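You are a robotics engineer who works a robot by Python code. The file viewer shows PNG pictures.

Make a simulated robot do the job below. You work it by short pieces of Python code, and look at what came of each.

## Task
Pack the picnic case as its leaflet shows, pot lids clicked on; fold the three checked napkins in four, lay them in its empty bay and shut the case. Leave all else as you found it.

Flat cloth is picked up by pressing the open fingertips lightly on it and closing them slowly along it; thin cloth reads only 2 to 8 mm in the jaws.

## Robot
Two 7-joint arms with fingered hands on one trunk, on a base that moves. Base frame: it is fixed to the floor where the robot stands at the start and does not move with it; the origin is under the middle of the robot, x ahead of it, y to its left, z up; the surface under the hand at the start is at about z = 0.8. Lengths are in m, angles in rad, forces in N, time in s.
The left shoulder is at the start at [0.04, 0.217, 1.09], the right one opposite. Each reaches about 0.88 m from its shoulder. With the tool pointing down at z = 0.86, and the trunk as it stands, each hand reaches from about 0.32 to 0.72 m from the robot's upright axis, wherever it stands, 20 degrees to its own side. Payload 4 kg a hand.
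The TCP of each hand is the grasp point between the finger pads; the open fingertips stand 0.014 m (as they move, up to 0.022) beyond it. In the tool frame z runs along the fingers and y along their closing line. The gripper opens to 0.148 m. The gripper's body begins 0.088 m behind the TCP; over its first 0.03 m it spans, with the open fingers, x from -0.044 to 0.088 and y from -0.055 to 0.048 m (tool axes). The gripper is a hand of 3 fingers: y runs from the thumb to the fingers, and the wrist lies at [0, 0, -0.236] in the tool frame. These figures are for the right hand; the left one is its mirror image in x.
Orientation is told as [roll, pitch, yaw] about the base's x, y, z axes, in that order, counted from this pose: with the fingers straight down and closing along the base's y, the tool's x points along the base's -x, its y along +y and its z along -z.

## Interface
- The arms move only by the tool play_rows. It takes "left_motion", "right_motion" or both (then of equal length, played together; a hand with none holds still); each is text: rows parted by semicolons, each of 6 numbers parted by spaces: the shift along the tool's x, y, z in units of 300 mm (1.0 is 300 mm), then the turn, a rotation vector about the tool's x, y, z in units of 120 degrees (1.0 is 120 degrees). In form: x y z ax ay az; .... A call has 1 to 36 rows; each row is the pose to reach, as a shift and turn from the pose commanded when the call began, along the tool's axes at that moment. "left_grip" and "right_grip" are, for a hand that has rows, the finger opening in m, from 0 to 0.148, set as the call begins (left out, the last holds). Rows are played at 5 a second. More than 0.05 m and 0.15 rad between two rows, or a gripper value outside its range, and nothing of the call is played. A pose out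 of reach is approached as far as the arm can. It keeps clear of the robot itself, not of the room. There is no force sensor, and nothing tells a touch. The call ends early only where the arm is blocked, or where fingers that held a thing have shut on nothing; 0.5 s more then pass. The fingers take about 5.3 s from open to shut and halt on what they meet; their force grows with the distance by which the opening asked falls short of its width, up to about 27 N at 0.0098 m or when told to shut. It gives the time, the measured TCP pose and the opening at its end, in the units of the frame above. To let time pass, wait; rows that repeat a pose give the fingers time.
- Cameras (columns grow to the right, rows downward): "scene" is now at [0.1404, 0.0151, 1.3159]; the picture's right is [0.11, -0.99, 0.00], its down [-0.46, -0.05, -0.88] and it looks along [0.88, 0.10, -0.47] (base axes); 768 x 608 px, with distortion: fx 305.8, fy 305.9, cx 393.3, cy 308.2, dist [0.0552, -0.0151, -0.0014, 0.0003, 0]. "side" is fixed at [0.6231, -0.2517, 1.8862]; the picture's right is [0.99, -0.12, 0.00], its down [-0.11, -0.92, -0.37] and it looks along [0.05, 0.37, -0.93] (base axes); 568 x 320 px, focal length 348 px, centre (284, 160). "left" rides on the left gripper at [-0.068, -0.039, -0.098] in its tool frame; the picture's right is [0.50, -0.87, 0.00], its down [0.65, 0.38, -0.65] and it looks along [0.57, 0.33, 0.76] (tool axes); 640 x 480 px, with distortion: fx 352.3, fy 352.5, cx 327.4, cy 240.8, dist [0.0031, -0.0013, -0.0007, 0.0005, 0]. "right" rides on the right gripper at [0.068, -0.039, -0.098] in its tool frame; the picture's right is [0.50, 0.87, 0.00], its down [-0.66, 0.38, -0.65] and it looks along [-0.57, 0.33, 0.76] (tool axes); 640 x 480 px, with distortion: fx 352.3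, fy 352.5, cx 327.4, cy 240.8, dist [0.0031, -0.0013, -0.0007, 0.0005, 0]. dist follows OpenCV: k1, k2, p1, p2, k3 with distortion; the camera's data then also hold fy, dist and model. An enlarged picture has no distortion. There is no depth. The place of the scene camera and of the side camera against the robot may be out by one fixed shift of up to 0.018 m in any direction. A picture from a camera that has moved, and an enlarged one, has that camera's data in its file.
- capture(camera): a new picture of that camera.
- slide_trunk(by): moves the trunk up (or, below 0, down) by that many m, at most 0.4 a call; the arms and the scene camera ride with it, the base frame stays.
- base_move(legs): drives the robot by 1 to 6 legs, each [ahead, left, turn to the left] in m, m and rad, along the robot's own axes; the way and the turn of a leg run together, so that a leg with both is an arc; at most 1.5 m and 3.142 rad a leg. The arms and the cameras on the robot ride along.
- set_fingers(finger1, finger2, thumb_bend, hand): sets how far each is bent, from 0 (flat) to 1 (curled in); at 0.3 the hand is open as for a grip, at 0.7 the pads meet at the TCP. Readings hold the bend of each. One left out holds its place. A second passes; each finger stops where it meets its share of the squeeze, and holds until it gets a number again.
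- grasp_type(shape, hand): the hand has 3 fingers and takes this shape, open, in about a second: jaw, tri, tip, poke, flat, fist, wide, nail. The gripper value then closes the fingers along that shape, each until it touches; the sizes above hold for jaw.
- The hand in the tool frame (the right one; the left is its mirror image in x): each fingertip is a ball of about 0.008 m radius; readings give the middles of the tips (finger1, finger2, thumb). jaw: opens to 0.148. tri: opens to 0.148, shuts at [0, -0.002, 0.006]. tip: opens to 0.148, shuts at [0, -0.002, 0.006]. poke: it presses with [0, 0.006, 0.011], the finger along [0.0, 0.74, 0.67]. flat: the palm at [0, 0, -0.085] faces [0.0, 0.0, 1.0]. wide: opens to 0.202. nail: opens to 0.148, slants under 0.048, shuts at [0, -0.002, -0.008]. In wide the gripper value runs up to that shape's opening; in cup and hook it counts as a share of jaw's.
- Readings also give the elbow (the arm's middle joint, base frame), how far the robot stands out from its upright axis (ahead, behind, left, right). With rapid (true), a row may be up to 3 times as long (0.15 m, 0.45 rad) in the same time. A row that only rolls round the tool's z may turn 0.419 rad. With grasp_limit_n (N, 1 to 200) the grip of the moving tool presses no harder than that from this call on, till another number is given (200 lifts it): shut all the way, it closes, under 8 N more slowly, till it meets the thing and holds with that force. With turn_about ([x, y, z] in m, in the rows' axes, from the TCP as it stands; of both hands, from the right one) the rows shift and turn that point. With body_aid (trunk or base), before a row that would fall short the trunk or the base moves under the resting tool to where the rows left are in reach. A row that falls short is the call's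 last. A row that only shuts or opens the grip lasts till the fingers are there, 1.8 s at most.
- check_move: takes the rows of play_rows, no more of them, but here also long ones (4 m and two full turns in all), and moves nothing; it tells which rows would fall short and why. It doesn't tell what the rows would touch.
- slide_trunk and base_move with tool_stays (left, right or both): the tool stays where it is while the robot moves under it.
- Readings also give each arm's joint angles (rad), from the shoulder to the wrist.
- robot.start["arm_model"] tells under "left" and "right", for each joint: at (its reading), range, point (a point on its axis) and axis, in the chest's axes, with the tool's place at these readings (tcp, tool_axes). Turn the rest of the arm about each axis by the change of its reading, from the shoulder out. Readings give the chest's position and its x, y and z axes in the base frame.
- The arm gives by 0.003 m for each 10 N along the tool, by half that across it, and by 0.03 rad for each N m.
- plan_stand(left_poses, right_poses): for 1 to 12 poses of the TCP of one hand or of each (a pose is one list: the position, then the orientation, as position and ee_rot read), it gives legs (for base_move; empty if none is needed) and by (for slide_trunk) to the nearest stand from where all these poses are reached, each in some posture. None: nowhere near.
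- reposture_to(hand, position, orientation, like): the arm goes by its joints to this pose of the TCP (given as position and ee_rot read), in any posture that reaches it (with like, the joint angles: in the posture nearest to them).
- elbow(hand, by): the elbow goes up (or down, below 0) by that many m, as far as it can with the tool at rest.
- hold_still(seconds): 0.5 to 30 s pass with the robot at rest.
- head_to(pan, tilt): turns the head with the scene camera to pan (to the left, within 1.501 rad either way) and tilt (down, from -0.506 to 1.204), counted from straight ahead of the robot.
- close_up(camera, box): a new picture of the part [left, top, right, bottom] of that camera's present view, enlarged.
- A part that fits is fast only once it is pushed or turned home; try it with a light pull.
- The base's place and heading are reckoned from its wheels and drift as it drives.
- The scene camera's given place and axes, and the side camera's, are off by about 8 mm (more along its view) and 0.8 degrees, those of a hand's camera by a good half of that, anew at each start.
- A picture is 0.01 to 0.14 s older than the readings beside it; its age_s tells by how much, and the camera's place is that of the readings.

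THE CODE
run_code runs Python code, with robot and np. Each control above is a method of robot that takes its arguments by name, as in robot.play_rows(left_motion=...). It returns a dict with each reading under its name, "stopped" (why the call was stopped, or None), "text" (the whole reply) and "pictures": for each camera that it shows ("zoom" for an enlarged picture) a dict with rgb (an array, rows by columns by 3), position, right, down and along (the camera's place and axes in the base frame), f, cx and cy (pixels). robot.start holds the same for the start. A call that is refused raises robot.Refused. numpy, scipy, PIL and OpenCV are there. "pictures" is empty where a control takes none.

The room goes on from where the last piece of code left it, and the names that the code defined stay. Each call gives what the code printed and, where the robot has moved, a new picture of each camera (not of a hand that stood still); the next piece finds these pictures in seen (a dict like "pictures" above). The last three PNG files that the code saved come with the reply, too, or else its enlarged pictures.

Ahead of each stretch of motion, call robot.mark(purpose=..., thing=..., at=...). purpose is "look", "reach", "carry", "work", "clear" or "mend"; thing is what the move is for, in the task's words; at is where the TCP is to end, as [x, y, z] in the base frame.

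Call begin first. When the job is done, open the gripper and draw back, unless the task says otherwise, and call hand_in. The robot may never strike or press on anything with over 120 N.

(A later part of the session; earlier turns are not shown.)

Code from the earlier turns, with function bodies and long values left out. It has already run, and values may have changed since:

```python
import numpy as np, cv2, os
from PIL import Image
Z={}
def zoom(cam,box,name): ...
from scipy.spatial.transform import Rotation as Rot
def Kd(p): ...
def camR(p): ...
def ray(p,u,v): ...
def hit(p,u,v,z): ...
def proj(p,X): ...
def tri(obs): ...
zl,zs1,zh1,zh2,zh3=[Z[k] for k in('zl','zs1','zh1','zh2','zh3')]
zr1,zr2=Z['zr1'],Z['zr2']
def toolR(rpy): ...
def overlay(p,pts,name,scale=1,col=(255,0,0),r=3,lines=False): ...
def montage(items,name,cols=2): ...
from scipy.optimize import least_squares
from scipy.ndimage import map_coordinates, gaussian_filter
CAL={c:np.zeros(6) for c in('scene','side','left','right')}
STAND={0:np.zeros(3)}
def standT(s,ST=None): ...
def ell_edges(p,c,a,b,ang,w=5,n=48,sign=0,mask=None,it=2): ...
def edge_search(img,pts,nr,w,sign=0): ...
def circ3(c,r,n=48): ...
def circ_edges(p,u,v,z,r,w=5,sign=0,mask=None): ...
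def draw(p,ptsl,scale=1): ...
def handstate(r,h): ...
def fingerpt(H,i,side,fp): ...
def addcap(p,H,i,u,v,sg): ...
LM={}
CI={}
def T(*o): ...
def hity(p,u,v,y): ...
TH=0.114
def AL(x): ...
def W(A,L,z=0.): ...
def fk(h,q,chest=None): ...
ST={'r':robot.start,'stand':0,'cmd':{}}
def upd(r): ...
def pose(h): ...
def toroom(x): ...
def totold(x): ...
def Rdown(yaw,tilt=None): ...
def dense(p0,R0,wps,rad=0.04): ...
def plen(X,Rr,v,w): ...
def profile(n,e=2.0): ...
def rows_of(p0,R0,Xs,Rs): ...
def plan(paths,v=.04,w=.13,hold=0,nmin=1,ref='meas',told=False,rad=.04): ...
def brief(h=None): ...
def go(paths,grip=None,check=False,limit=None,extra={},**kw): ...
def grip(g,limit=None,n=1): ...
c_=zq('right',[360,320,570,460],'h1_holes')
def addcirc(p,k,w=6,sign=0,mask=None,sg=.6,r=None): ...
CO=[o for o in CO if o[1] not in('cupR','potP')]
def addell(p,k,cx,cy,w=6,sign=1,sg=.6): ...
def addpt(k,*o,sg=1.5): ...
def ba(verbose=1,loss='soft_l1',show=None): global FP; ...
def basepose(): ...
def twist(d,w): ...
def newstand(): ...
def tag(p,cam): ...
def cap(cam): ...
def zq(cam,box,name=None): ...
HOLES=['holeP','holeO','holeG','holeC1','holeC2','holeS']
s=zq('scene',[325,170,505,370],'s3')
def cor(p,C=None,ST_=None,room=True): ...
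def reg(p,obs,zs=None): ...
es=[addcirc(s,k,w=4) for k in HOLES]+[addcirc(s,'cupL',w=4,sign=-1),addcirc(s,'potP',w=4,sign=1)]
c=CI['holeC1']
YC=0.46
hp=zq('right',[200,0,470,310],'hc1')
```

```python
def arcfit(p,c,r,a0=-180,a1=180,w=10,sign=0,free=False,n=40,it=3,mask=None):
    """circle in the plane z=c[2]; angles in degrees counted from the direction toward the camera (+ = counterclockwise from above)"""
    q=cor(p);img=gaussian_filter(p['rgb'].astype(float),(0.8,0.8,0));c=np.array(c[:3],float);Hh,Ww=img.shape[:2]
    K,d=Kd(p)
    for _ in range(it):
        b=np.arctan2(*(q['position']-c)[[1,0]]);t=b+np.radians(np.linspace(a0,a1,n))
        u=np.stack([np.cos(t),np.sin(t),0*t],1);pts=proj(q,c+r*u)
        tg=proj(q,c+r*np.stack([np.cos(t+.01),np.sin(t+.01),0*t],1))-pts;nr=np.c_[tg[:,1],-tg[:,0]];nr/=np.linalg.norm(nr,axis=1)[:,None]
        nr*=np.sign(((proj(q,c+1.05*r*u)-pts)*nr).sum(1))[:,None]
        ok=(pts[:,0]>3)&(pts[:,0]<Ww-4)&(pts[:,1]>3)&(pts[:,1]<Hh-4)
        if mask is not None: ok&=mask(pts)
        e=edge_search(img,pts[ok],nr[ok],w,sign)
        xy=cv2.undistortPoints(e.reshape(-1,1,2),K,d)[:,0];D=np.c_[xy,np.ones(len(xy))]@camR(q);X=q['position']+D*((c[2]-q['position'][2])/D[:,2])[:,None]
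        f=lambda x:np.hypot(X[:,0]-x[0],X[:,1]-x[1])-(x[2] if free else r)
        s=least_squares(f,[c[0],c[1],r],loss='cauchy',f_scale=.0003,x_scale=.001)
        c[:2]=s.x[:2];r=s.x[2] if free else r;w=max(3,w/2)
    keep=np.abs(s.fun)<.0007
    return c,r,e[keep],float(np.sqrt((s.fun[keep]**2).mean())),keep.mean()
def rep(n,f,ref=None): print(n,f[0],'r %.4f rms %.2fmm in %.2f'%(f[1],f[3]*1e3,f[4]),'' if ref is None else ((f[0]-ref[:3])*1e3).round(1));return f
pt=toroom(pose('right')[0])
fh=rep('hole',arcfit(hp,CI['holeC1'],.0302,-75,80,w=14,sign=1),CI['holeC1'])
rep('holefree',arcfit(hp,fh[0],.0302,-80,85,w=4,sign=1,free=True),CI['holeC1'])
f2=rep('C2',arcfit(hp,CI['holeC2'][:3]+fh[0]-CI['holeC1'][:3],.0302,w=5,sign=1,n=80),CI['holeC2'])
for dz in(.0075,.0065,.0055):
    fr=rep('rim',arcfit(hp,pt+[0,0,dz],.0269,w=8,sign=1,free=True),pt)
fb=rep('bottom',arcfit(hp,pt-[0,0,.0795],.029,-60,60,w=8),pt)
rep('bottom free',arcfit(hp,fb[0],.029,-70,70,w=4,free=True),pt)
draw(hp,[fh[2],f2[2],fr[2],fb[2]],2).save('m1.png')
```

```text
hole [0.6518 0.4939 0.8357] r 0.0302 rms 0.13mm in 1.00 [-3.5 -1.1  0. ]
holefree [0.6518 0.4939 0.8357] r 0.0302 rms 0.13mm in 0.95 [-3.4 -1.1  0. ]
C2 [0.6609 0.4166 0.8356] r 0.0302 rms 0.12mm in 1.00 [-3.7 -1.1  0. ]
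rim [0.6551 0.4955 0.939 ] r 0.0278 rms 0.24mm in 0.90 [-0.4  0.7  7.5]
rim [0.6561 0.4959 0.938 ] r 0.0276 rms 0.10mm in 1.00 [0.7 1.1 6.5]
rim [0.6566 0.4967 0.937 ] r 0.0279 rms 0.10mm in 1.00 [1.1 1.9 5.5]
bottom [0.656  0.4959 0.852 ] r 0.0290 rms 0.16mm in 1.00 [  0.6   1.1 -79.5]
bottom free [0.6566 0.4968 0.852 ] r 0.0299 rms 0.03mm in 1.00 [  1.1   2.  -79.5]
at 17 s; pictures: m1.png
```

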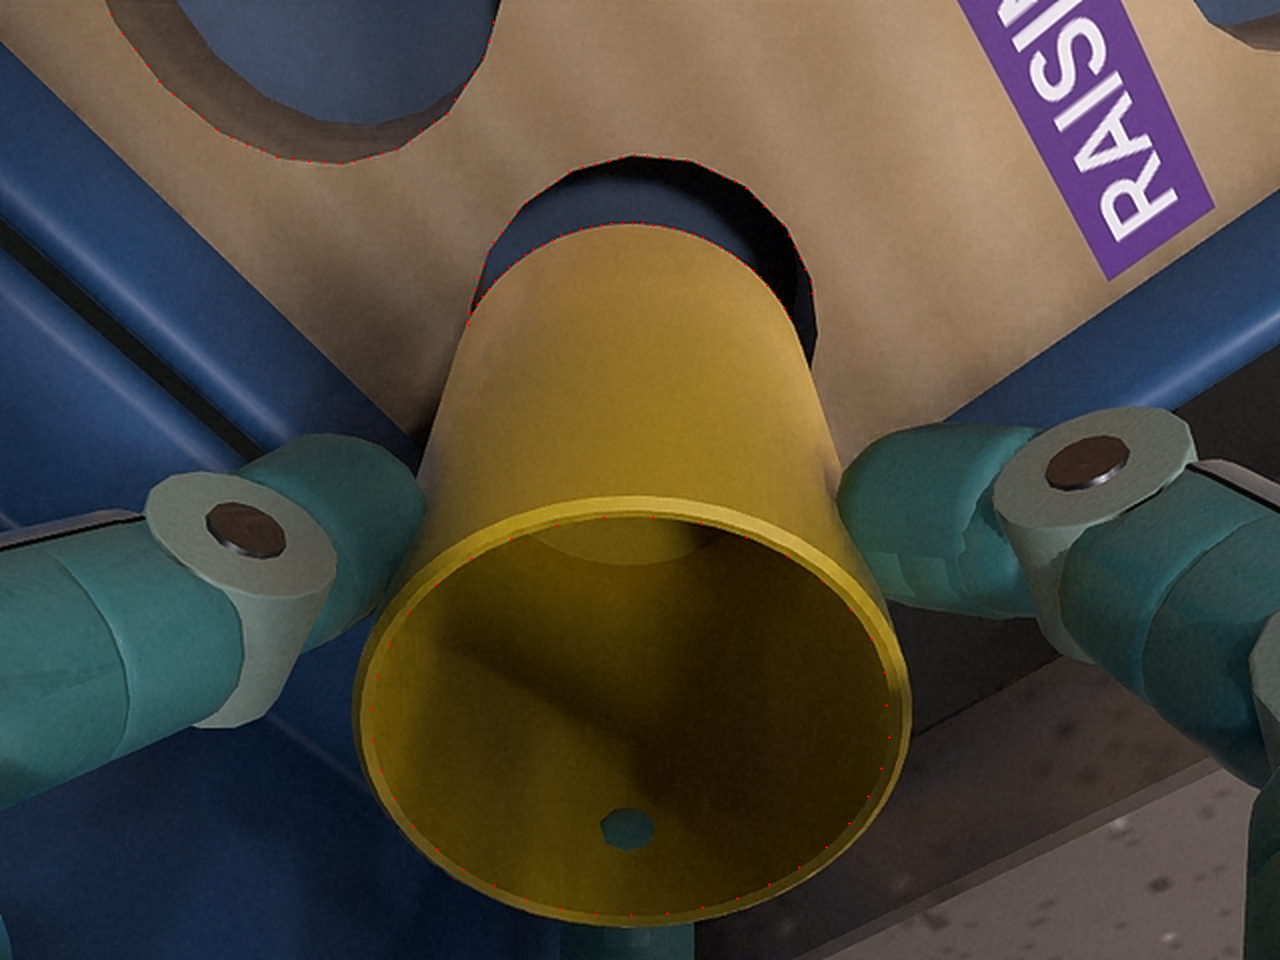

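```python
print('bay floor',T((Z['s1_l'],146,73),(zl,505,82),(c_,21,878-608)))
f2b=None
for z in(.802,.805,.808):
    rep('C2 floor',arcfit(hp,np.r_[f2[0][:2],z],.0302,110,250,w=5,sign=0,n=40,mask=lambda u:u[:,1]<64),f2[0])
CO.append((hp,'holeC1',fh[2],.6));CO.append((hp,'holeC2',f2[2],.6))
tx=np.array([.6521,.4938])
r=go({'right':[([*tx,.922],Rdown(YC)),([*tx,.895],None)]},v=.008,rad=.004)
```

```text
bay floor (array([0.7227, 0.3148, 0.8065]), [0.001, 0.0008, 0.0002])
C2 floor [0.6629 0.4166 0.802 ] r 0.0302 rms 0.13mm in 1.00 [  2.   -0.  -33.6]
C2 floor [0.6619 0.4166 0.805 ] r 0.0302 rms 0.12mm in 1.00 [  1.    0.  -30.6]
C2 floor [0.6609 0.4166 0.808 ] r 0.0302 rms 0.12mm in 1.00 [ -0.1   0.  -27.6]
right t 18.9 room [0.6514 0.4938 0.8951] AL [0.7033 0.4165 0.8951] rot [0.002, 0.002, 0.443] grip 0.0538 q [1.751, 0.607, -1.836, 0.929, -1.939, 1.847, 1.812] elbow [0.545, 0.229, 1.139] chest z 1.0896
at 19 s; pictures: scene, right, side
```

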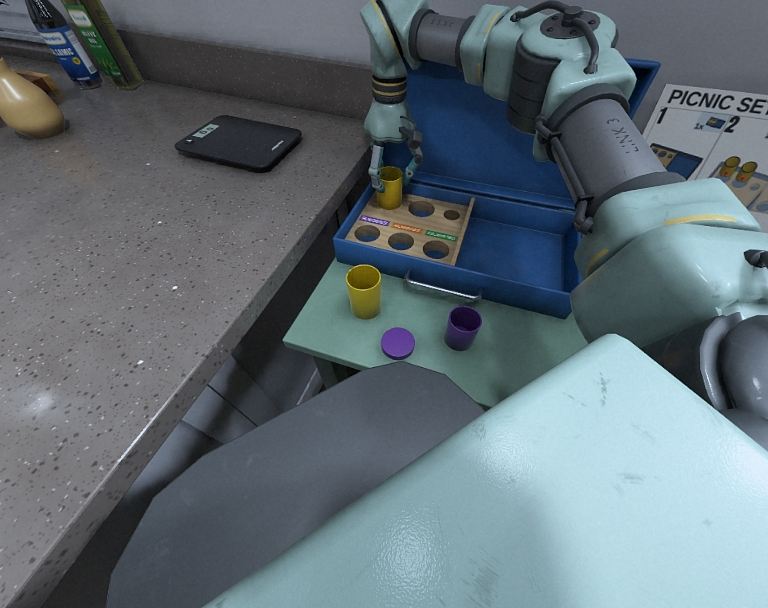

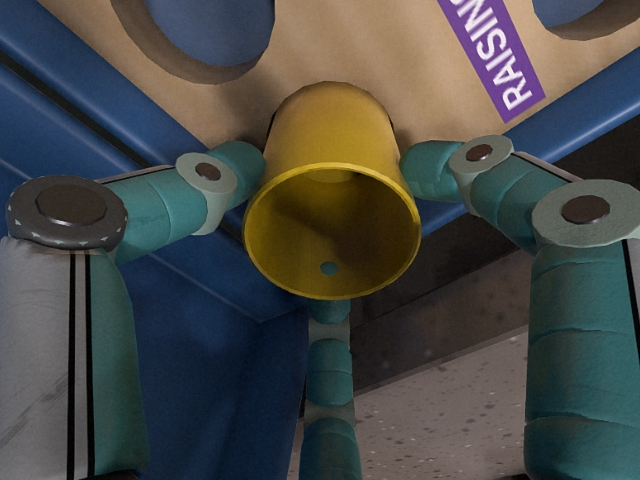

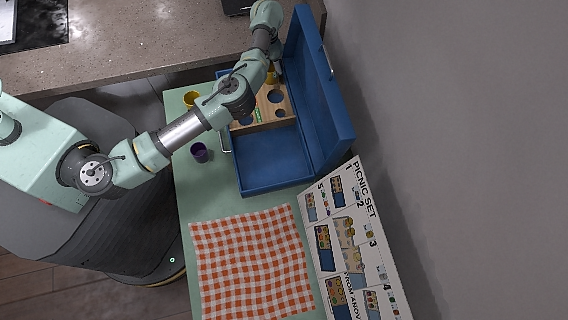

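```python
r=go({'right':[([*tx,.8842],None)]},v=.008)
robot.mark(purpose='clear',thing='yellow cup',at=[float(tx[0]),float(tx[1]),.94])
r=grip({'right':.068})
ba(1,show=HOLES+['cupL','potP','lidP'])
c=CI['cupL']
robot.mark(purpose='reach',thing='second yellow cup',at=[float(c[0]),float(c[1]),.876])
p=toroom(pose('right')[0])
r=go({'right':[([p[0],p[1],.95],None,.025),([c[0],c[1],.96],Rdown(.5),.03),([c[0],c[1],.92],None)]},grip={'right':.076})
hp=zq('right',[200,20,470,290])
f=rep('cupL',arcfit(hp,c,.0269,w=10,sign=1,free=True),c)
```

```text
right t 20.0 room [0.6522 0.494  0.8845] AL [0.7041 0.4166 0.8845] rot [0.002, 0.002, 0.443] grip 0.0538 q [1.73, 0.609, -1.831, 0.929, -1.939, 1.827, 1.82] elbow [0.546, 0.23, 1.133] chest z 1.0895
right t 21.2 room [0.6522 0.4939 0.8845] AL [0.7041 0.4165 0.8845] rot [0.002, 0.002, 0.443] grip 0.0678 q [1.73, 0.609, -1.831, 0.927, -1.939, 1.827, 1.82] elbow [0.546, 0.23, 1.133] chest z 1.0896
right tips [[0.0354, 0.0196, 0.0057], [-0.0362, 0.0198, 0.0059], [-0.0004, -0.0412, 0.0061]] bend [0.52, 0.52, 0.51]
cost 23.335390442976873
{'scene': array([-0.0048,  0.0115, -0.0076,  0.0118, -0.0021,  0.0113]), 'side': array([-0.0056, -0.0073,  0.002 , -0.0008, -0.0018,  0.001 ]), 'left': array([-0.001 ,  0.0018, -0.0006, -0.0038, -0.0032, -0.0012]), 'right': array([0.    , 0.0011, 0.0046, 0.0001, 0.0064, 0.0031]), 'shift': array([-0.0075,  0.0021, -0.0051]), 'srot': array([-0.0005, -0.0007, -0.0013]), 'wshift': array([-0.,  0., -0.])} [-0.0033  0.0203  0.0087  0.0003] {0: array([0., 0., 0.]), 1: array([ 0.0023, -0.0019,  0.0095])}
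cupL [0.3851 0.4129 0.8833 0.029 ] [0.4296 0.3664 0.8833]
holeC1 [0.6553 0.4949 0.8357 0.0302] [0.7074 0.4172 0.8357]
holeC2 [0.6645 0.4176 0.8357 0.0302] [0.7077 0.3393 0.8357]
holeG [0.5531 0.3401 0.8354 0.0272] [0.5882 0.275  0.8354]
holeO [0.5442 0.4145 0.8355 0.0272] [0.5878 0.3499 0.8355]
holeP [0.5352 0.4887 0.8357 0.0272] [0.5873 0.4247 0.8357]
holeS [0.673  0.3484 0.8354 0.0183] [0.7082 0.2696 0.8354]
lidP [0.3365 0.3252 0.8109 0.0285] [0.3713 0.2848 0.8109]
potP [0.3946 0.2338 0.8609 0.024 ] [0.4187 0.1874 0.8609]
right t 24.9 room [0.3856 0.4124 0.9187] AL [0.43   0.3658 0.9187] rot [-0.009, 0.002, 0.492] grip 0.0757 q [1.787, 0.719, -1.623, 2.1, -2.002, 1.915, 2.81] elbow [0.559, 0.19, 1.152] chest z 1.0896
cupL [0.3846 0.412  0.8833] r 0.0271 rms 0.03mm in 1.00 [-0.5 -0.9  0. ]
at 25 s; pictures: scene, right, side, 065_zoom.png
```

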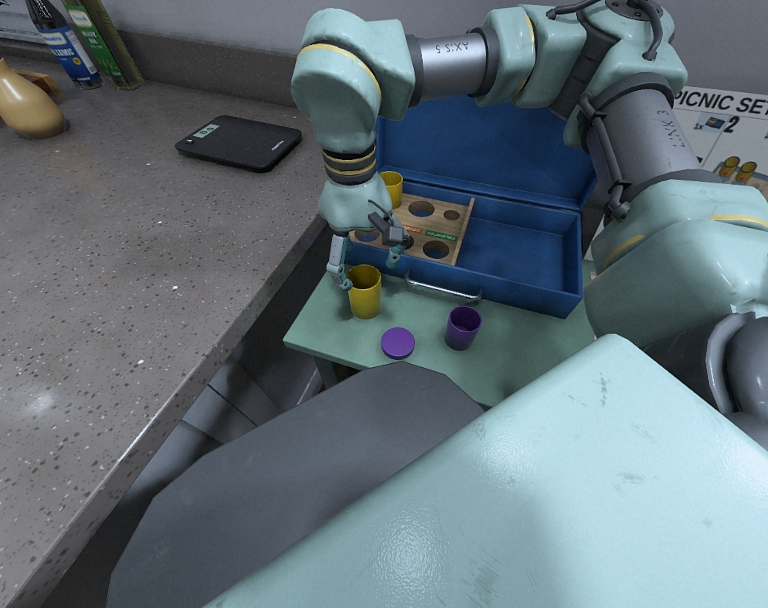

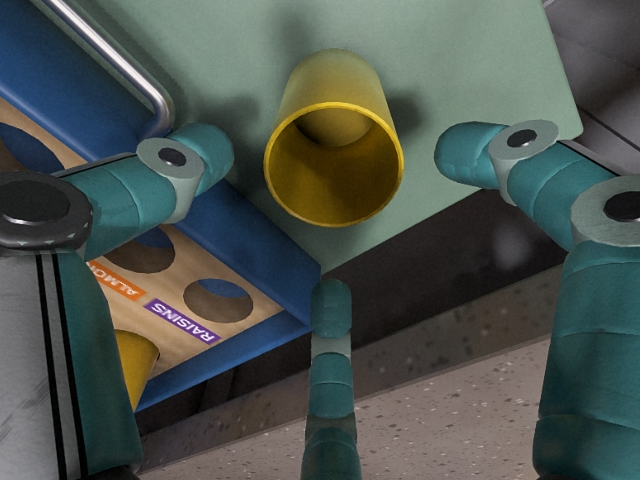

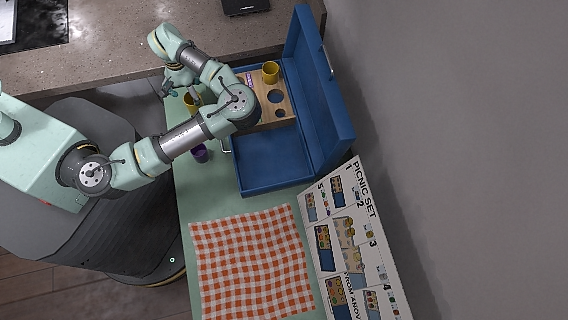

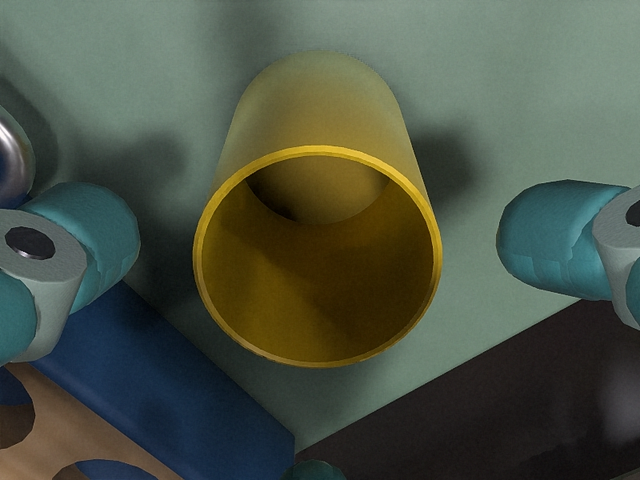

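```python
g=f[0]
r=go({'right':[([g[0],g[1],.876],Rdown(.5))]},grip={'right':.068},v=.02)
r=grip({'right':0.045},limit=10,n=2)
c=CI['holeC2']
robot.mark(purpose='carry',thing='second yellow cup',at=[float(c[0]),float(c[1]),.884])
r=go({'right':[([g[0],g[1],.965],None,.03),([c[0],c[1],.965],Rdown(YC),.025),([c[0],c[1],.928],None)]})
def lineup(hole,rb,dzb,a=60,w=8,sign=0,box=[200,0,470,310],show=True,ah=(-75,75)):
    hp=zq('right',box);pt=toroom(pose('right')[0])
    fh=rep('hole',arcfit(hp,CI[hole],CI[hole][3],*ah,w=10,sign=1),CI[hole])
    fb=rep('bottom free',arcfit(hp,pt-[0,0,dzb],rb,-a,a,w=w,sign=sign,free=True),pt)
    cp=cor(hp)['position'];b3=cp+(fb[0]-cp)*rb/fb[1];print('bottom by size',(b3-pt)*1e3)
    fb2=rep('bottom fixed',arcfit(hp,pt-[0,0,dzb],rb,-a,a,w=w,sign=sign),pt)
    if show: draw(hp,[fh[2],fb[2]],1.5).save('m1.png')
    return fh[0],b3-pt,fb2[0]-pt
L_=lineup('holeC2',.029,.0757,a=65)
```

```text
right t 26.4 room [0.3847 0.412  0.8763] AL [0.429  0.3655 0.8763] rot [0.005, -0.005, 0.492] grip 0.0668 q [1.693, 0.73, -1.646, 2.135, -2.084, 1.845, 2.868] elbow [0.562, 0.19, 1.124] chest z 1.0896
right t 27.6 room [0.3847 0.4121 0.8763] AL [0.4291 0.3656 0.8763] rot [0.005, -0.005, 0.492] grip 0.0531 q [1.693, 0.73, -1.646, 2.135, -2.084, 1.845, 2.868] elbow [0.562, 0.19, 1.124] chest z 1.0896
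right tips [[0.0286, 0.0172, 0.0057], [-0.029, 0.0173, 0.0054], [0.0001, -0.0339, 0.0055]] bend [0.56, 0.56, 0.56]
right t 31.2 room [0.6645 0.4182 0.9276] AL [0.7078 0.3399 0.9276] rot [0.002, -0.002, 0.454] grip 0.0526 q [1.855, 0.834, -1.845, 1.22, -1.991, 1.916, 1.831] elbow [0.569, 0.147, 1.158] chest z 1.0899
hole [0.6646 0.4173 0.8357] r 0.0302 rms 0.11mm in 1.00 [ 0.1 -0.3  0. ]
bottom free [0.6647 0.419  0.8519] r 0.0292 rms 0.04mm in 1.00 [  0.2   0.7 -75.7]
bottom by size [ -0.1629   0.2315 -74.3367]
bottom fixed [0.6646 0.4187 0.8519] r 0.0290 rms 0.07mm in 1.00 [  0.    0.5 -75.7]
at 31 s; pictures: scene, right, side, m1.png
```

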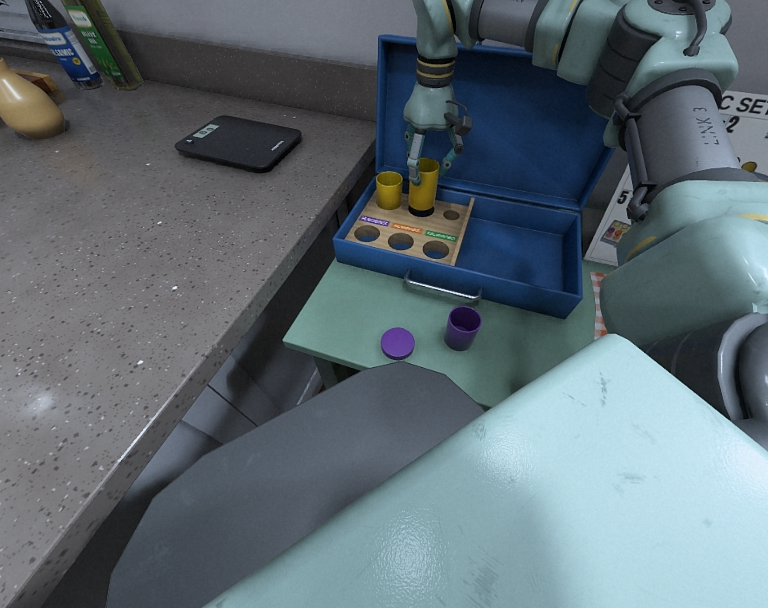

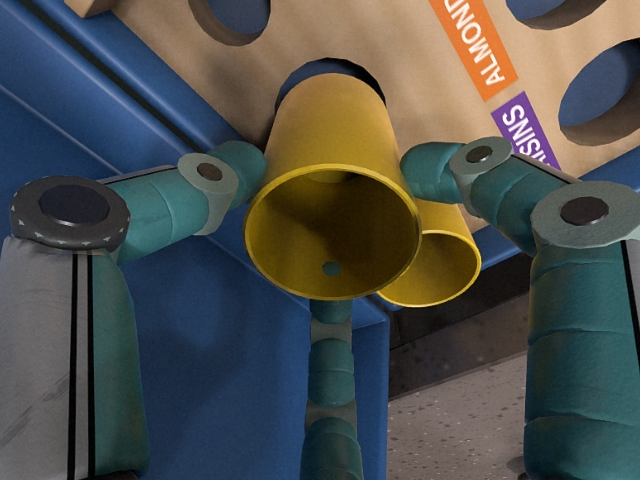

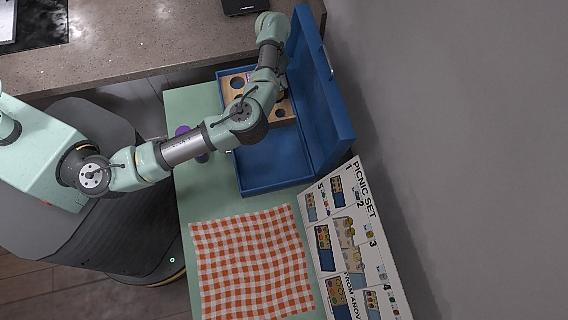

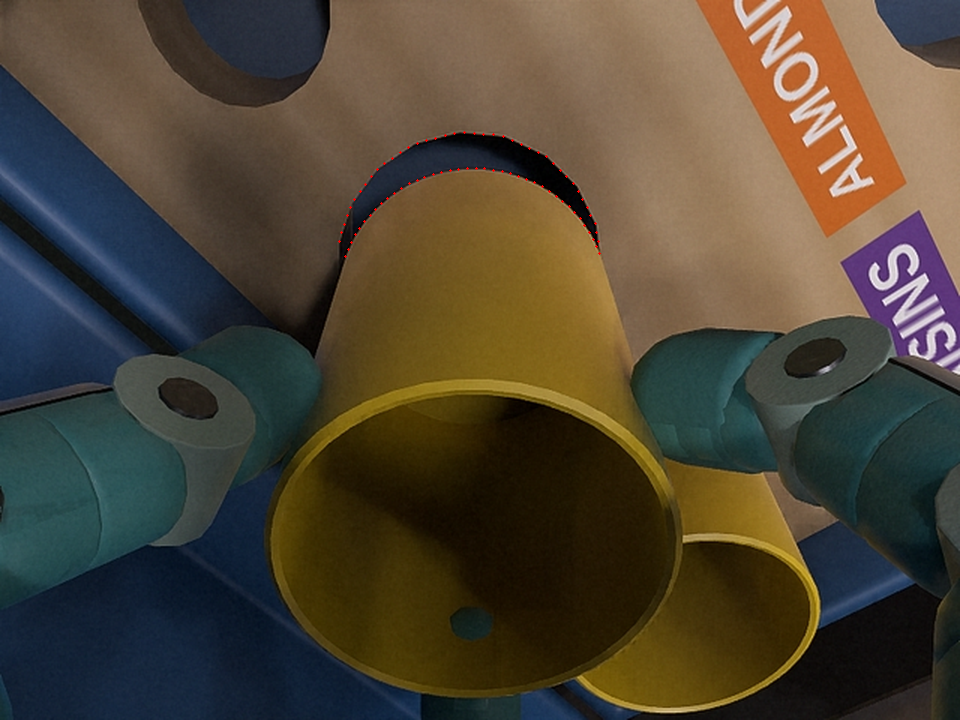

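```python
tx=L_[0][:2]-L_[2][:2]
r=go({'right':[([*tx,.92],Rdown(YC)),([*tx,.8842],None)]},v=.009,rad=.004)
robot.mark(purpose='clear',thing='second yellow cup',at=[float(tx[0]),float(tx[1]),.95])
r=grip({'right':.068})
q=cor(Z['s1_r']);q2=cor(zr2)
print(T((Z['s1_r'],530,441),(zr2,597,343)))
for z in(.86,.865,.87,.875): print(z,hit(q,530,441,z),hit(q2,597,343,z))
print(rep('bot',arcfit(Z['s1_r'],hit(q,508,542,.8),.017,-70,70,w=6,free=True)),)
print(rep('bot',arcfit(zr2,hit(q2,510,450,.8),.017,-70,70,w=10,free=True))[:2])
sh=np.array([.437,-.412,.865])
for yaw in(-.3,-.8,-1.3):
    go({'right':[([tx[0],tx[1],.96],None,.025),(W(.62,.05,.98),Rdown(-.1),.2),(W(.56,-.3,.97),None,.2),([sh[0],sh[1],.95],Rdown(yaw),.03),([sh[0],sh[1],.86],None)]},check=True)
```

```text
right t 32.9 room [0.6643 0.4158 0.8843] AL [0.7072 0.3376 0.8843] rot [0.002, 0.0, 0.445] grip 0.0525 q [1.765, 0.857, -1.819, 1.255, -1.997, 1.827, 1.901] elbow [0.574, 0.1431, 1.134] chest z 1.0899
right t 34.1 room [0.6642 0.4157 0.8842] AL [0.7071 0.3375 0.8842] rot [0.002, 0.0, 0.445] grip 0.0671 q [1.765, 0.857, -1.819, 1.255, -1.997, 1.827, 1.901] elbow [0.574, 0.1431, 1.134] chest z 1.0899
right tips [[0.036, 0.0206, 0.0059], [-0.0354, 0.0202, 0.0062], [0.0001, -0.042, 0.0058]] bend [0.52, 0.52, 0.52]
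(array([ 0.4367, -0.4073,  0.873 ]), [0.0004, 0.0004])
0.86 [ 0.4486 -0.4203  0.86  ] [ 0.4459 -0.4196  0.86  ]
0.865 [ 0.4441 -0.4155  0.865 ] [ 0.4422 -0.4146  0.865 ]
0.87 [ 0.4397 -0.4107  0.87  ] [ 0.4386 -0.4097  0.87  ]
0.875 [ 0.4352 -0.4059  0.875 ] [ 0.4349 -0.4047  0.875 ]
bot [ 0.4293 -0.4012  0.8   ] r 0.0123 rms 0.35mm in 0.45 
(array([ 0.4293, -0.4012,  0.8   ]), np.float64(0.012279257224826604), array([[487.3725, 546.0006],
       [487.8677, 546.7898],
       [488.6547, 547.4387],
       [488.626 , 550.8848],
       [489.6854, 551.4379],
       [490.4115, 552.2625],
       [492.5462, 553.2544],
       [493.4349, 553.9649],
       [503.263 , 559.7527],
       [507.31  , 559.9015],
       [508.6305, 559.9987],
       [512.5412, 559.9401],
       [513.8438, 560.0518],
       [521.3276, 556.6509],
       [522.3532, 556.3248],
       [523.1942, 555.7392],
       [524.1354, 555.3023],
       [525.215 , 554.9785]]), 0.0003496667062822947, np.float64(0.45))
bot [ 0.4344 -0.4045  0.8   ] r 0.0169 rms 0.08mm in 0.85 
(array([ 0.4344, -0.4045,  0.8   ]), np.float64(0.016921761694442945))
28 rows: right hand would fall short: row 24, 25, 26, 27, 28 (row 24: joint 2, 5 at its end (1 is at the shoulder); short by 0.036 m and 0.035 rad; another posture of the arm reaches the last pose; with body_aid the robot looks for a place from which the rows are in reach)
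right fingertips at the last pose, as now bent (base frame): [[0.404, -0.384, 0.858], [0.473, -0.405, 0.858], [0.419, -0.454, 0.859]]
28 rows: right hand would fall short: row 24, 25, 26, 27, 28 (row 24: joint 2, 5 at its end (1 is at the shoulder); short by 0.039 m and 0.122 rad; another posture of the arm reaches the last pose; with body_aid the robot looks for a place from which the rows are in reach)
right fingertips at the last pose, as now bent (base frame): [[0.422, -0.374, 0.858], [0.472, -0.426, 0.858], [0.402, -0.443, 0.859]]
31 rows: right hand would fall short: row 26, 27, 28, 29, 30, 31 (row 26: joint 2, 5 at its end (1 is at the shoulder); short by 0.026 m and 0.122 rad; another posture of the arm reaches the last pose; with body_aid the robot looks for a place from which the rows are in reach)
right fingertips at the last pose, as now bent (base frame): [[0.443, -0.374, 0.858], [0.462, -0.444, 0.859], [0.392, -0.425, 0.858]]
at 34 s; pictures: scene, right, side
```

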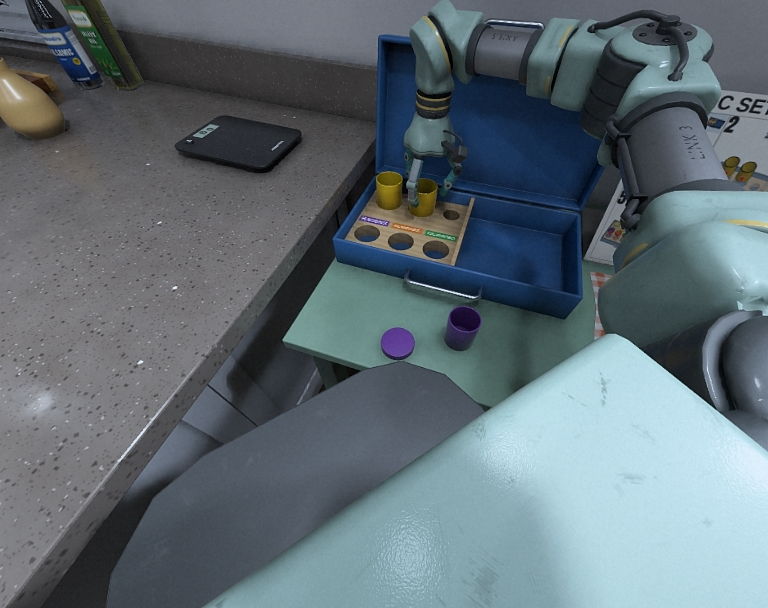

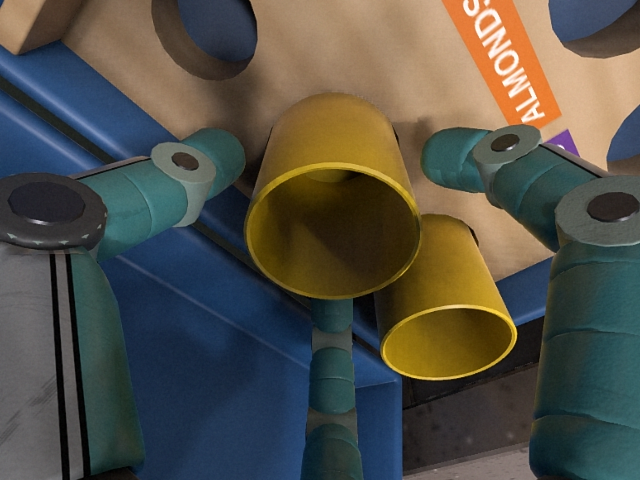

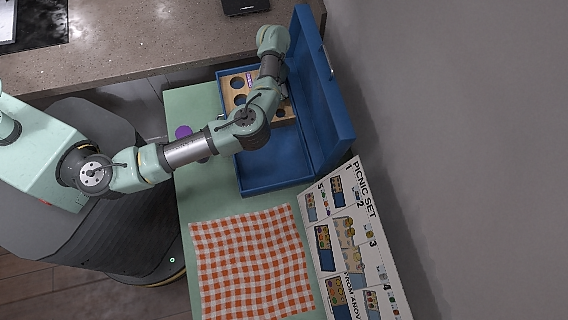

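```python
def drive(A,L,psi,stays=None):
    p,a0=basepose();d=Rot.from_euler('z',-a0).as_matrix()@(W(A,L)-p);w=TH+psi-a0
    legs=[[*map(float,twist(d[:2],w)),float(w)]];print('legs',legs)
    r=upd(robot.base_move(legs=legs,**({'tool_stays':stays} if stays else {})));newstand()
    p,a=basepose();print('base AL',AL(p),'psi',a-TH,r['robot x, y, heading']);brief();return r
sh=np.array([.4355,-.4055,.873])
robot.mark(purpose='reach',thing='shaker',at=[.4355,-.4055,.86])
r=go({'right':[([tx[0],tx[1],.96],None,.025),(W(.64,.15,.98),Rdown(.2),.15),(W(.58,-.07,.98),Rdown(-.1))]},grip={'right':.06})
r=drive(.035,.125,.6)
for yaw in(-.5,-.9):
    go({'right':[([sh[0],sh[1],.96],Rdown(yaw),.04),([sh[0],sh[1],.86],None)]},check=True)
```

```text
right t 38.0 room [ 0.5851 -0.0028  0.9824] AL [ 0.581  -0.0694  0.9824] rot [-0.007, -0.003, -0.106] grip 0.0603 q [1.628, 1.957, -1.141, 2.04, -2.513, 2.698, 1.627] elbow [0.441, -0.215, 1.096] chest z 1.0895
legs [[-0.025629323999851482, -0.027749990211469816, -0.2675387334949829]]
base AL [0.033  0.1217 0.    ] psi 0.5965387334949829 [0.0178, 0.1264, 0.701]
left t 39.5 room [0.0583 0.646  1.1529] AL [0.1314 0.6351 1.1529] rot [-0.002, 0.005, 0.702] grip 0.1478 q [-0.182, 2.328, 0.517, 1.717, -1.482, 2.051, -1.799] elbow [-0.201, 0.559, 1.343] chest z 1.0895
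right t 39.5 room [ 0.5228 -0.1853  0.9827] AL [ 0.4983 -0.2435  0.9827] rot [-0.007, 0.0, -0.377] grip 0.0603 q [1.63, 1.957, -1.143, 2.037, -2.51, 2.698, 1.625] elbow [0.327, -0.352, 1.096] chest z 1.0895
11 rows: every row is in reach
right fingertips at the last pose, as now bent (base frame): [[0.41, -0.376, 0.854], [0.467, -0.408, 0.853], [0.411, -0.442, 0.853]]
11 rows: every row is in reach
right fingertips at the last pose, as now bent (base frame): [[0.424, -0.371, 0.854], [0.464, -0.422, 0.853], [0.4, -0.432, 0.853]]
at 40 s; pictures: scene, right, left, side
```

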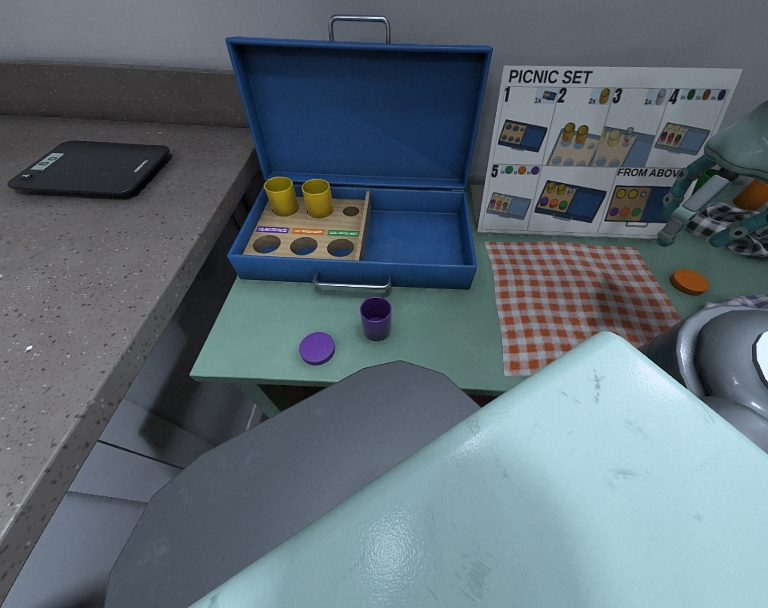

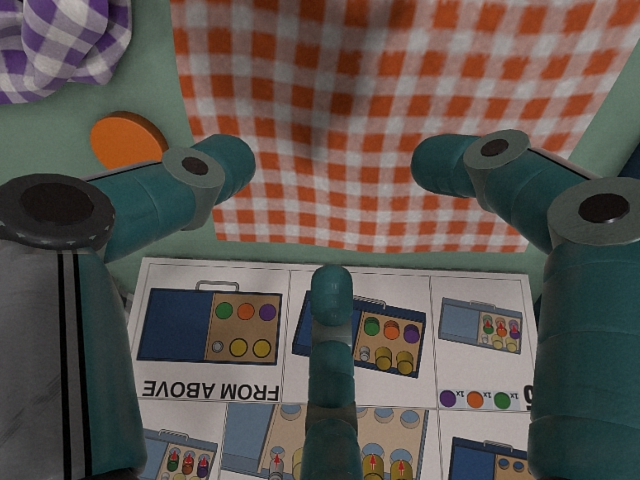

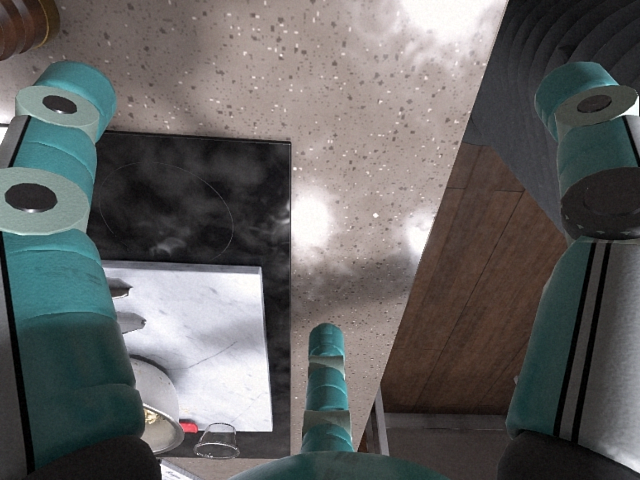

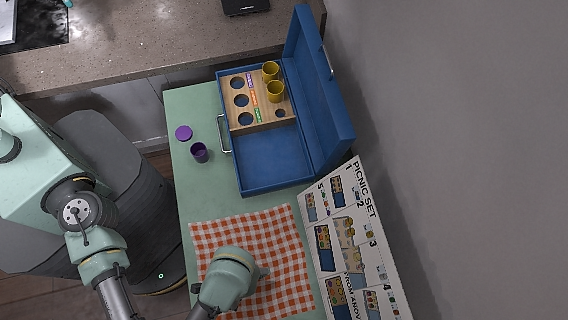

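```python
def regscene(keys,add=True,w=12,show=True,signs={}):
    full=cap('scene');uv=proj(cor(full),np.array([CI[k][:3] for k in keys]))
    box=np.r_[uv.min(0)-30,uv.max(0)+30];box=np.clip(box,0,[768,608,768,608]);s=zq('scene',box)
    st_=ST['stand'];es=[]
    for it in range(2):
        fs={k:arcfit(s,CI[k],CI[k][3],w=w if it==0 else 4,sign=signs.get(k,1 if k.startswith(('hole','pot')) else 0)) for k in keys}
        A=np.array([totold(fs[k][0]) for k in keys]);B=np.array([CI[k][:3] for k in keys]);x0=STAND[st_].copy()
        f=lambda x:np.r_[((A@Rot.from_euler('z',x[2]).as_matrix().T+[x[0],x[1],0]-B)[:,:2]/.0004).ravel(),(x-x0)/[.02,.02,.01]]
        r=least_squares(f,x0,x_scale=.01,loss='soft_l1');STAND[st_]=r.x
    print('stand',st_,STAND[st_],'res mm',(r.fun[:-3]*.4).round(1),[round(fs[k][4],2) for k in keys])
    if add:
        for k in keys: CO.append((s,k,fs[k][2],.6))
    if show: draw(s,[fs[k][2] for k in keys]).save('m1.png')
    return s
regscene(['holeP','holeO','holeG','holeS','potP'])
r=go({'right':[([sh[0],sh[1],.965],Rdown(-.8),.04),([sh[0],sh[1],.91],None)]})
hp=zq('right',[220,20,450,250]);Image.fromarray(hp['rgb']).save('m2.png')
```

```text
stand 2 [ 0.0017 -0.0017  0.0069] res mm [-0.  -0.   0.   0.  -0.  -0.   0.1  0.  -0.   0. ] [np.float64(1.0), np.float64(1.0), np.float64(1.0), np.float64(1.0), np.float64(1.0)]
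right t 41.8 room [ 0.4356 -0.4073  0.9095] AL [ 0.3864 -0.4542  0.9095] rot [0.0, 0.002, -0.803] grip 0.0603 q [1.611, 2.431, -1.381, 1.733, -2.368, 2.243, 1.571] elbow [0.159, -0.379, 1.086] chest z 1.0901
at 42 s; pictures: scene, right, side, m1.png, m2.png
```

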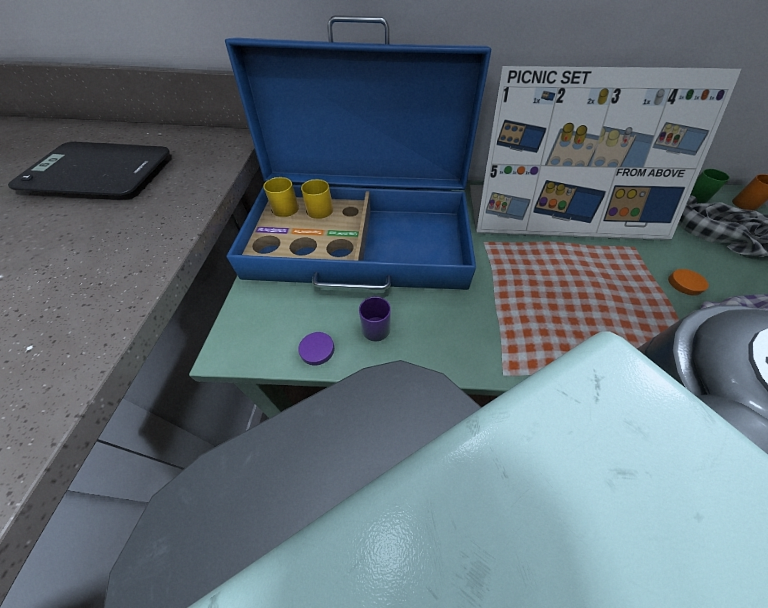

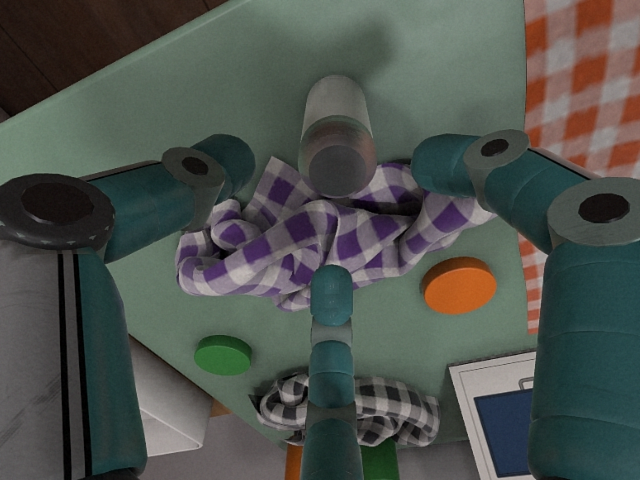

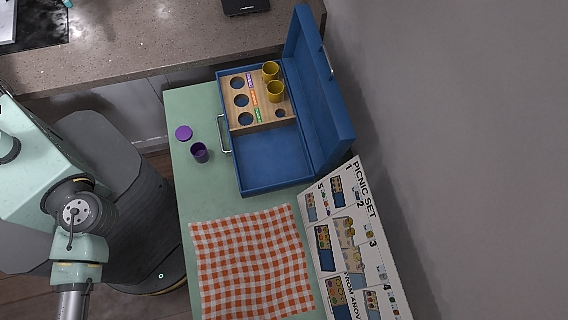

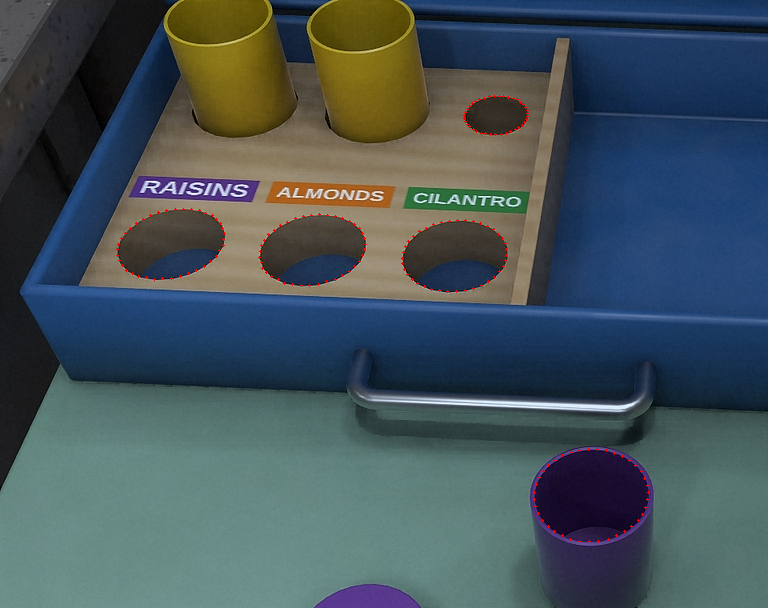

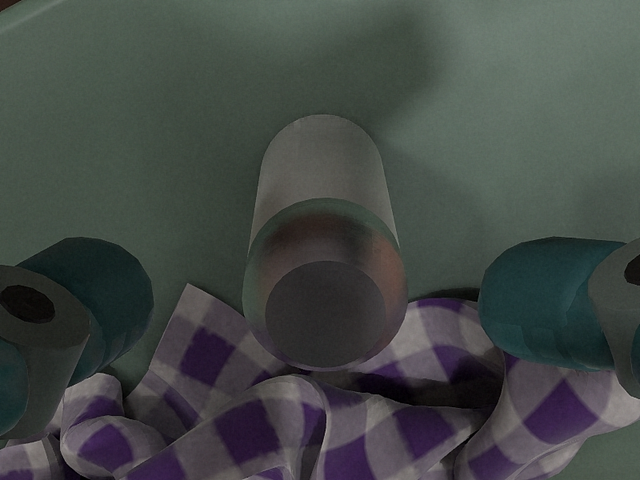

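```python
q=cor(hp)
fb=rep('foot',arcfit(hp,hit(q,322,175,.8),.017,-70,70,w=10,free=True))
for z in(.85,.855,.86): f1=rep('cap edge',arcfit(hp,np.r_[fb[0][:2],z],.0175,-60,60,w=14,free=True))
for z in(.871,.874): f2=rep('top',arcfit(hp,hit(q,325,314,z),.0115,w=8,free=True))
a=zq('right',[180,230,520,480],'h_rt');Image.fromarray(a['rgb']).save('m2.png')
draw(hp,[fb[2],f1[2],f2[2]]).save('m1.png')
hf=cap('right');Z['h_shaker_full']=hf
print(T((hf,458,290),(Z['s1_r'],285,407)),T((hf,222,358),(Z['s1_r'],519,278)))
```

```text
foot [ 0.436  -0.4051  0.8   ] r 0.0170 rms 0.04mm in 1.00 
cap edge [ 0.4394 -0.406   0.85  ] r 0.0178 rms 0.03mm in 1.00 
cap edge [ 0.4369 -0.4054  0.855 ] r 0.0172 rms 0.03mm in 1.00 
cap edge [ 0.4345 -0.4049  0.86  ] r 0.0167 rms 0.03mm in 1.00 
top [ 0.4382 -0.4057  0.871 ] r 0.0124 rms 0.11mm in 1.00 
top [ 0.4366 -0.4054  0.874 ] r 0.0121 rms 0.11mm in 1.00 
(array([ 0.606 , -0.3453,  0.8101]), [0.0003, 0.0003]) (array([ 0.653 , -0.5848,  0.809 ]), [0.001, 0.001])
at 42 s; pictures: m2.png, m1.png
```

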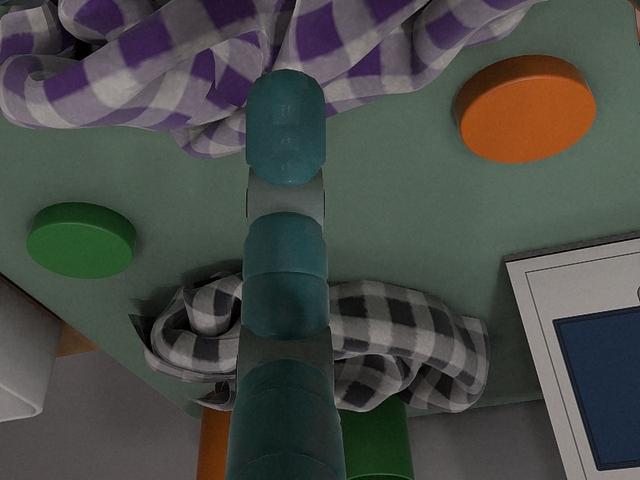

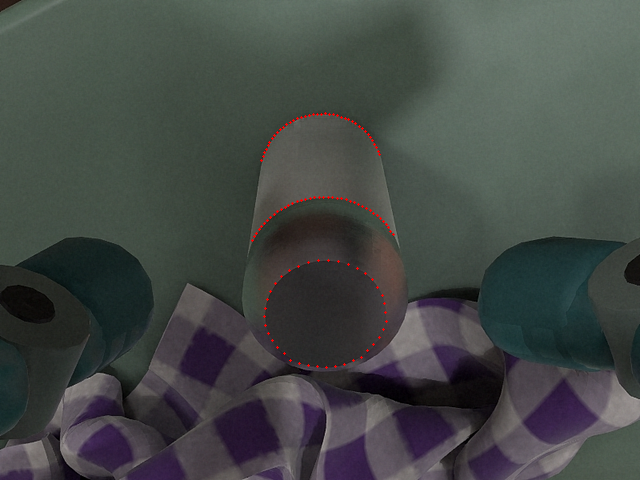

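```python
g=fb[0]
r=go({'right':[([g[0],g[1],.89],Rdown(-.8)),([g[0],g[1],.8665],None)]},grip={'right':.044},v=.015)
r=grip({'right':0.02},limit=12,n=2)
c=CI['holeS'];YS=np.radians(55-23.5)
pth={'right':[([g[0],g[1],.95],None,.05),(W(.56,-.2,.98),Rdown(-.3),.2),(W(.66,.15,.975),Rdown(.4),.1),([c[0],c[1],.97],Rdown(YS),.02),([c[0],c[1],.917],None)]}
go(pth,check=True,v=.045)
```

```text
right t 43.3 room [ 0.436  -0.4051  0.866 ] AL [ 0.3871 -0.452   0.866 ] rot [-0.002, 0.002, -0.812] grip 0.043 q [1.705, 2.443, -1.503, 1.754, -2.402, 2.168, 1.628] elbow [0.157, -0.377, 1.058] chest z 1.0901
right t 44.5 room [ 0.4362 -0.405   0.8657] AL [ 0.3873 -0.4519  0.8657] rot [-0.002, 0.002, -0.81] grip 0.0297 q [1.707, 2.443, -1.503, 1.754, -2.402, 2.168, 1.628] elbow [0.157, -0.377, 1.058] chest z 1.0901
right tips [[0.0198, 0.012, 0.0056], [-0.0188, 0.0103, 0.0048], [0.0001, -0.0218, 0.0053]] bend [0.62, 0.63, 0.62]
23 rows: every row is in reach
right fingertips at the last pose, as now bent (base frame): [[0.65, 0.346, 0.914], [0.684, 0.365, 0.914], [0.684, 0.328, 0.914]]
at 45 s; pictures: scene, right, side
```

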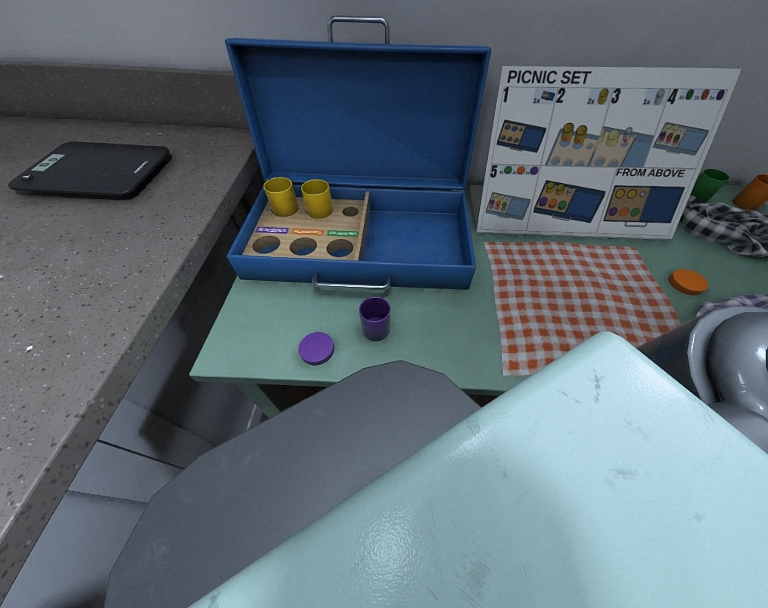

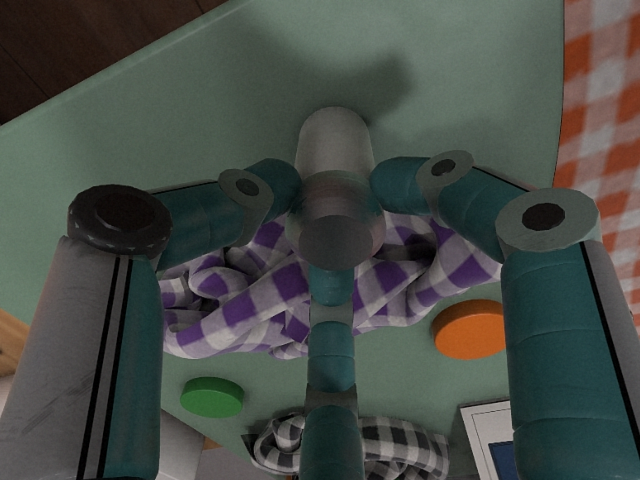

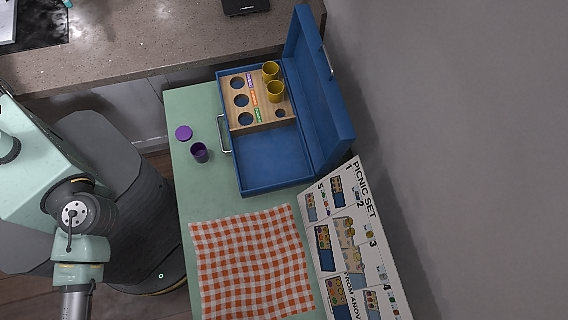

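```python
robot.mark(purpose='carry',thing='shaker',at=[float(c[0]),float(c[1]),.874])
r=go(pth,v=.045)
L_=lineup('holeS',.017,.0657,a=65,box=[230,30,440,280],ah=(-70,70))
```

```text
right t 50.3 room [0.6726 0.3499 0.9192] AL [0.708  0.2711 0.9192] rot [-0.002, -0.003, 0.546] grip 0.0295 q [1.627, 0.459, -1.426, 0.927, -2.386, 2.15, 1.447] elbow [0.534, 0.103, 1.114] chest z 1.0897
hole [0.6726 0.348  0.8354] r 0.0183 rms 0.07mm in 1.00 [-0.4 -0.4  0. ]
bottom free [0.6716 0.3503 0.8535] r 0.0171 rms 0.04mm in 1.00 [ -1.    0.4 -65.7]
bottom by size [ -1.1099   0.1724 -65.2244]
bottom fixed [0.6715 0.3502 0.8535] r 0.0170 rms 0.04mm in 1.00 [ -1.    0.3 -65.7]
at 50 s; pictures: scene, right, side, m1.png
```

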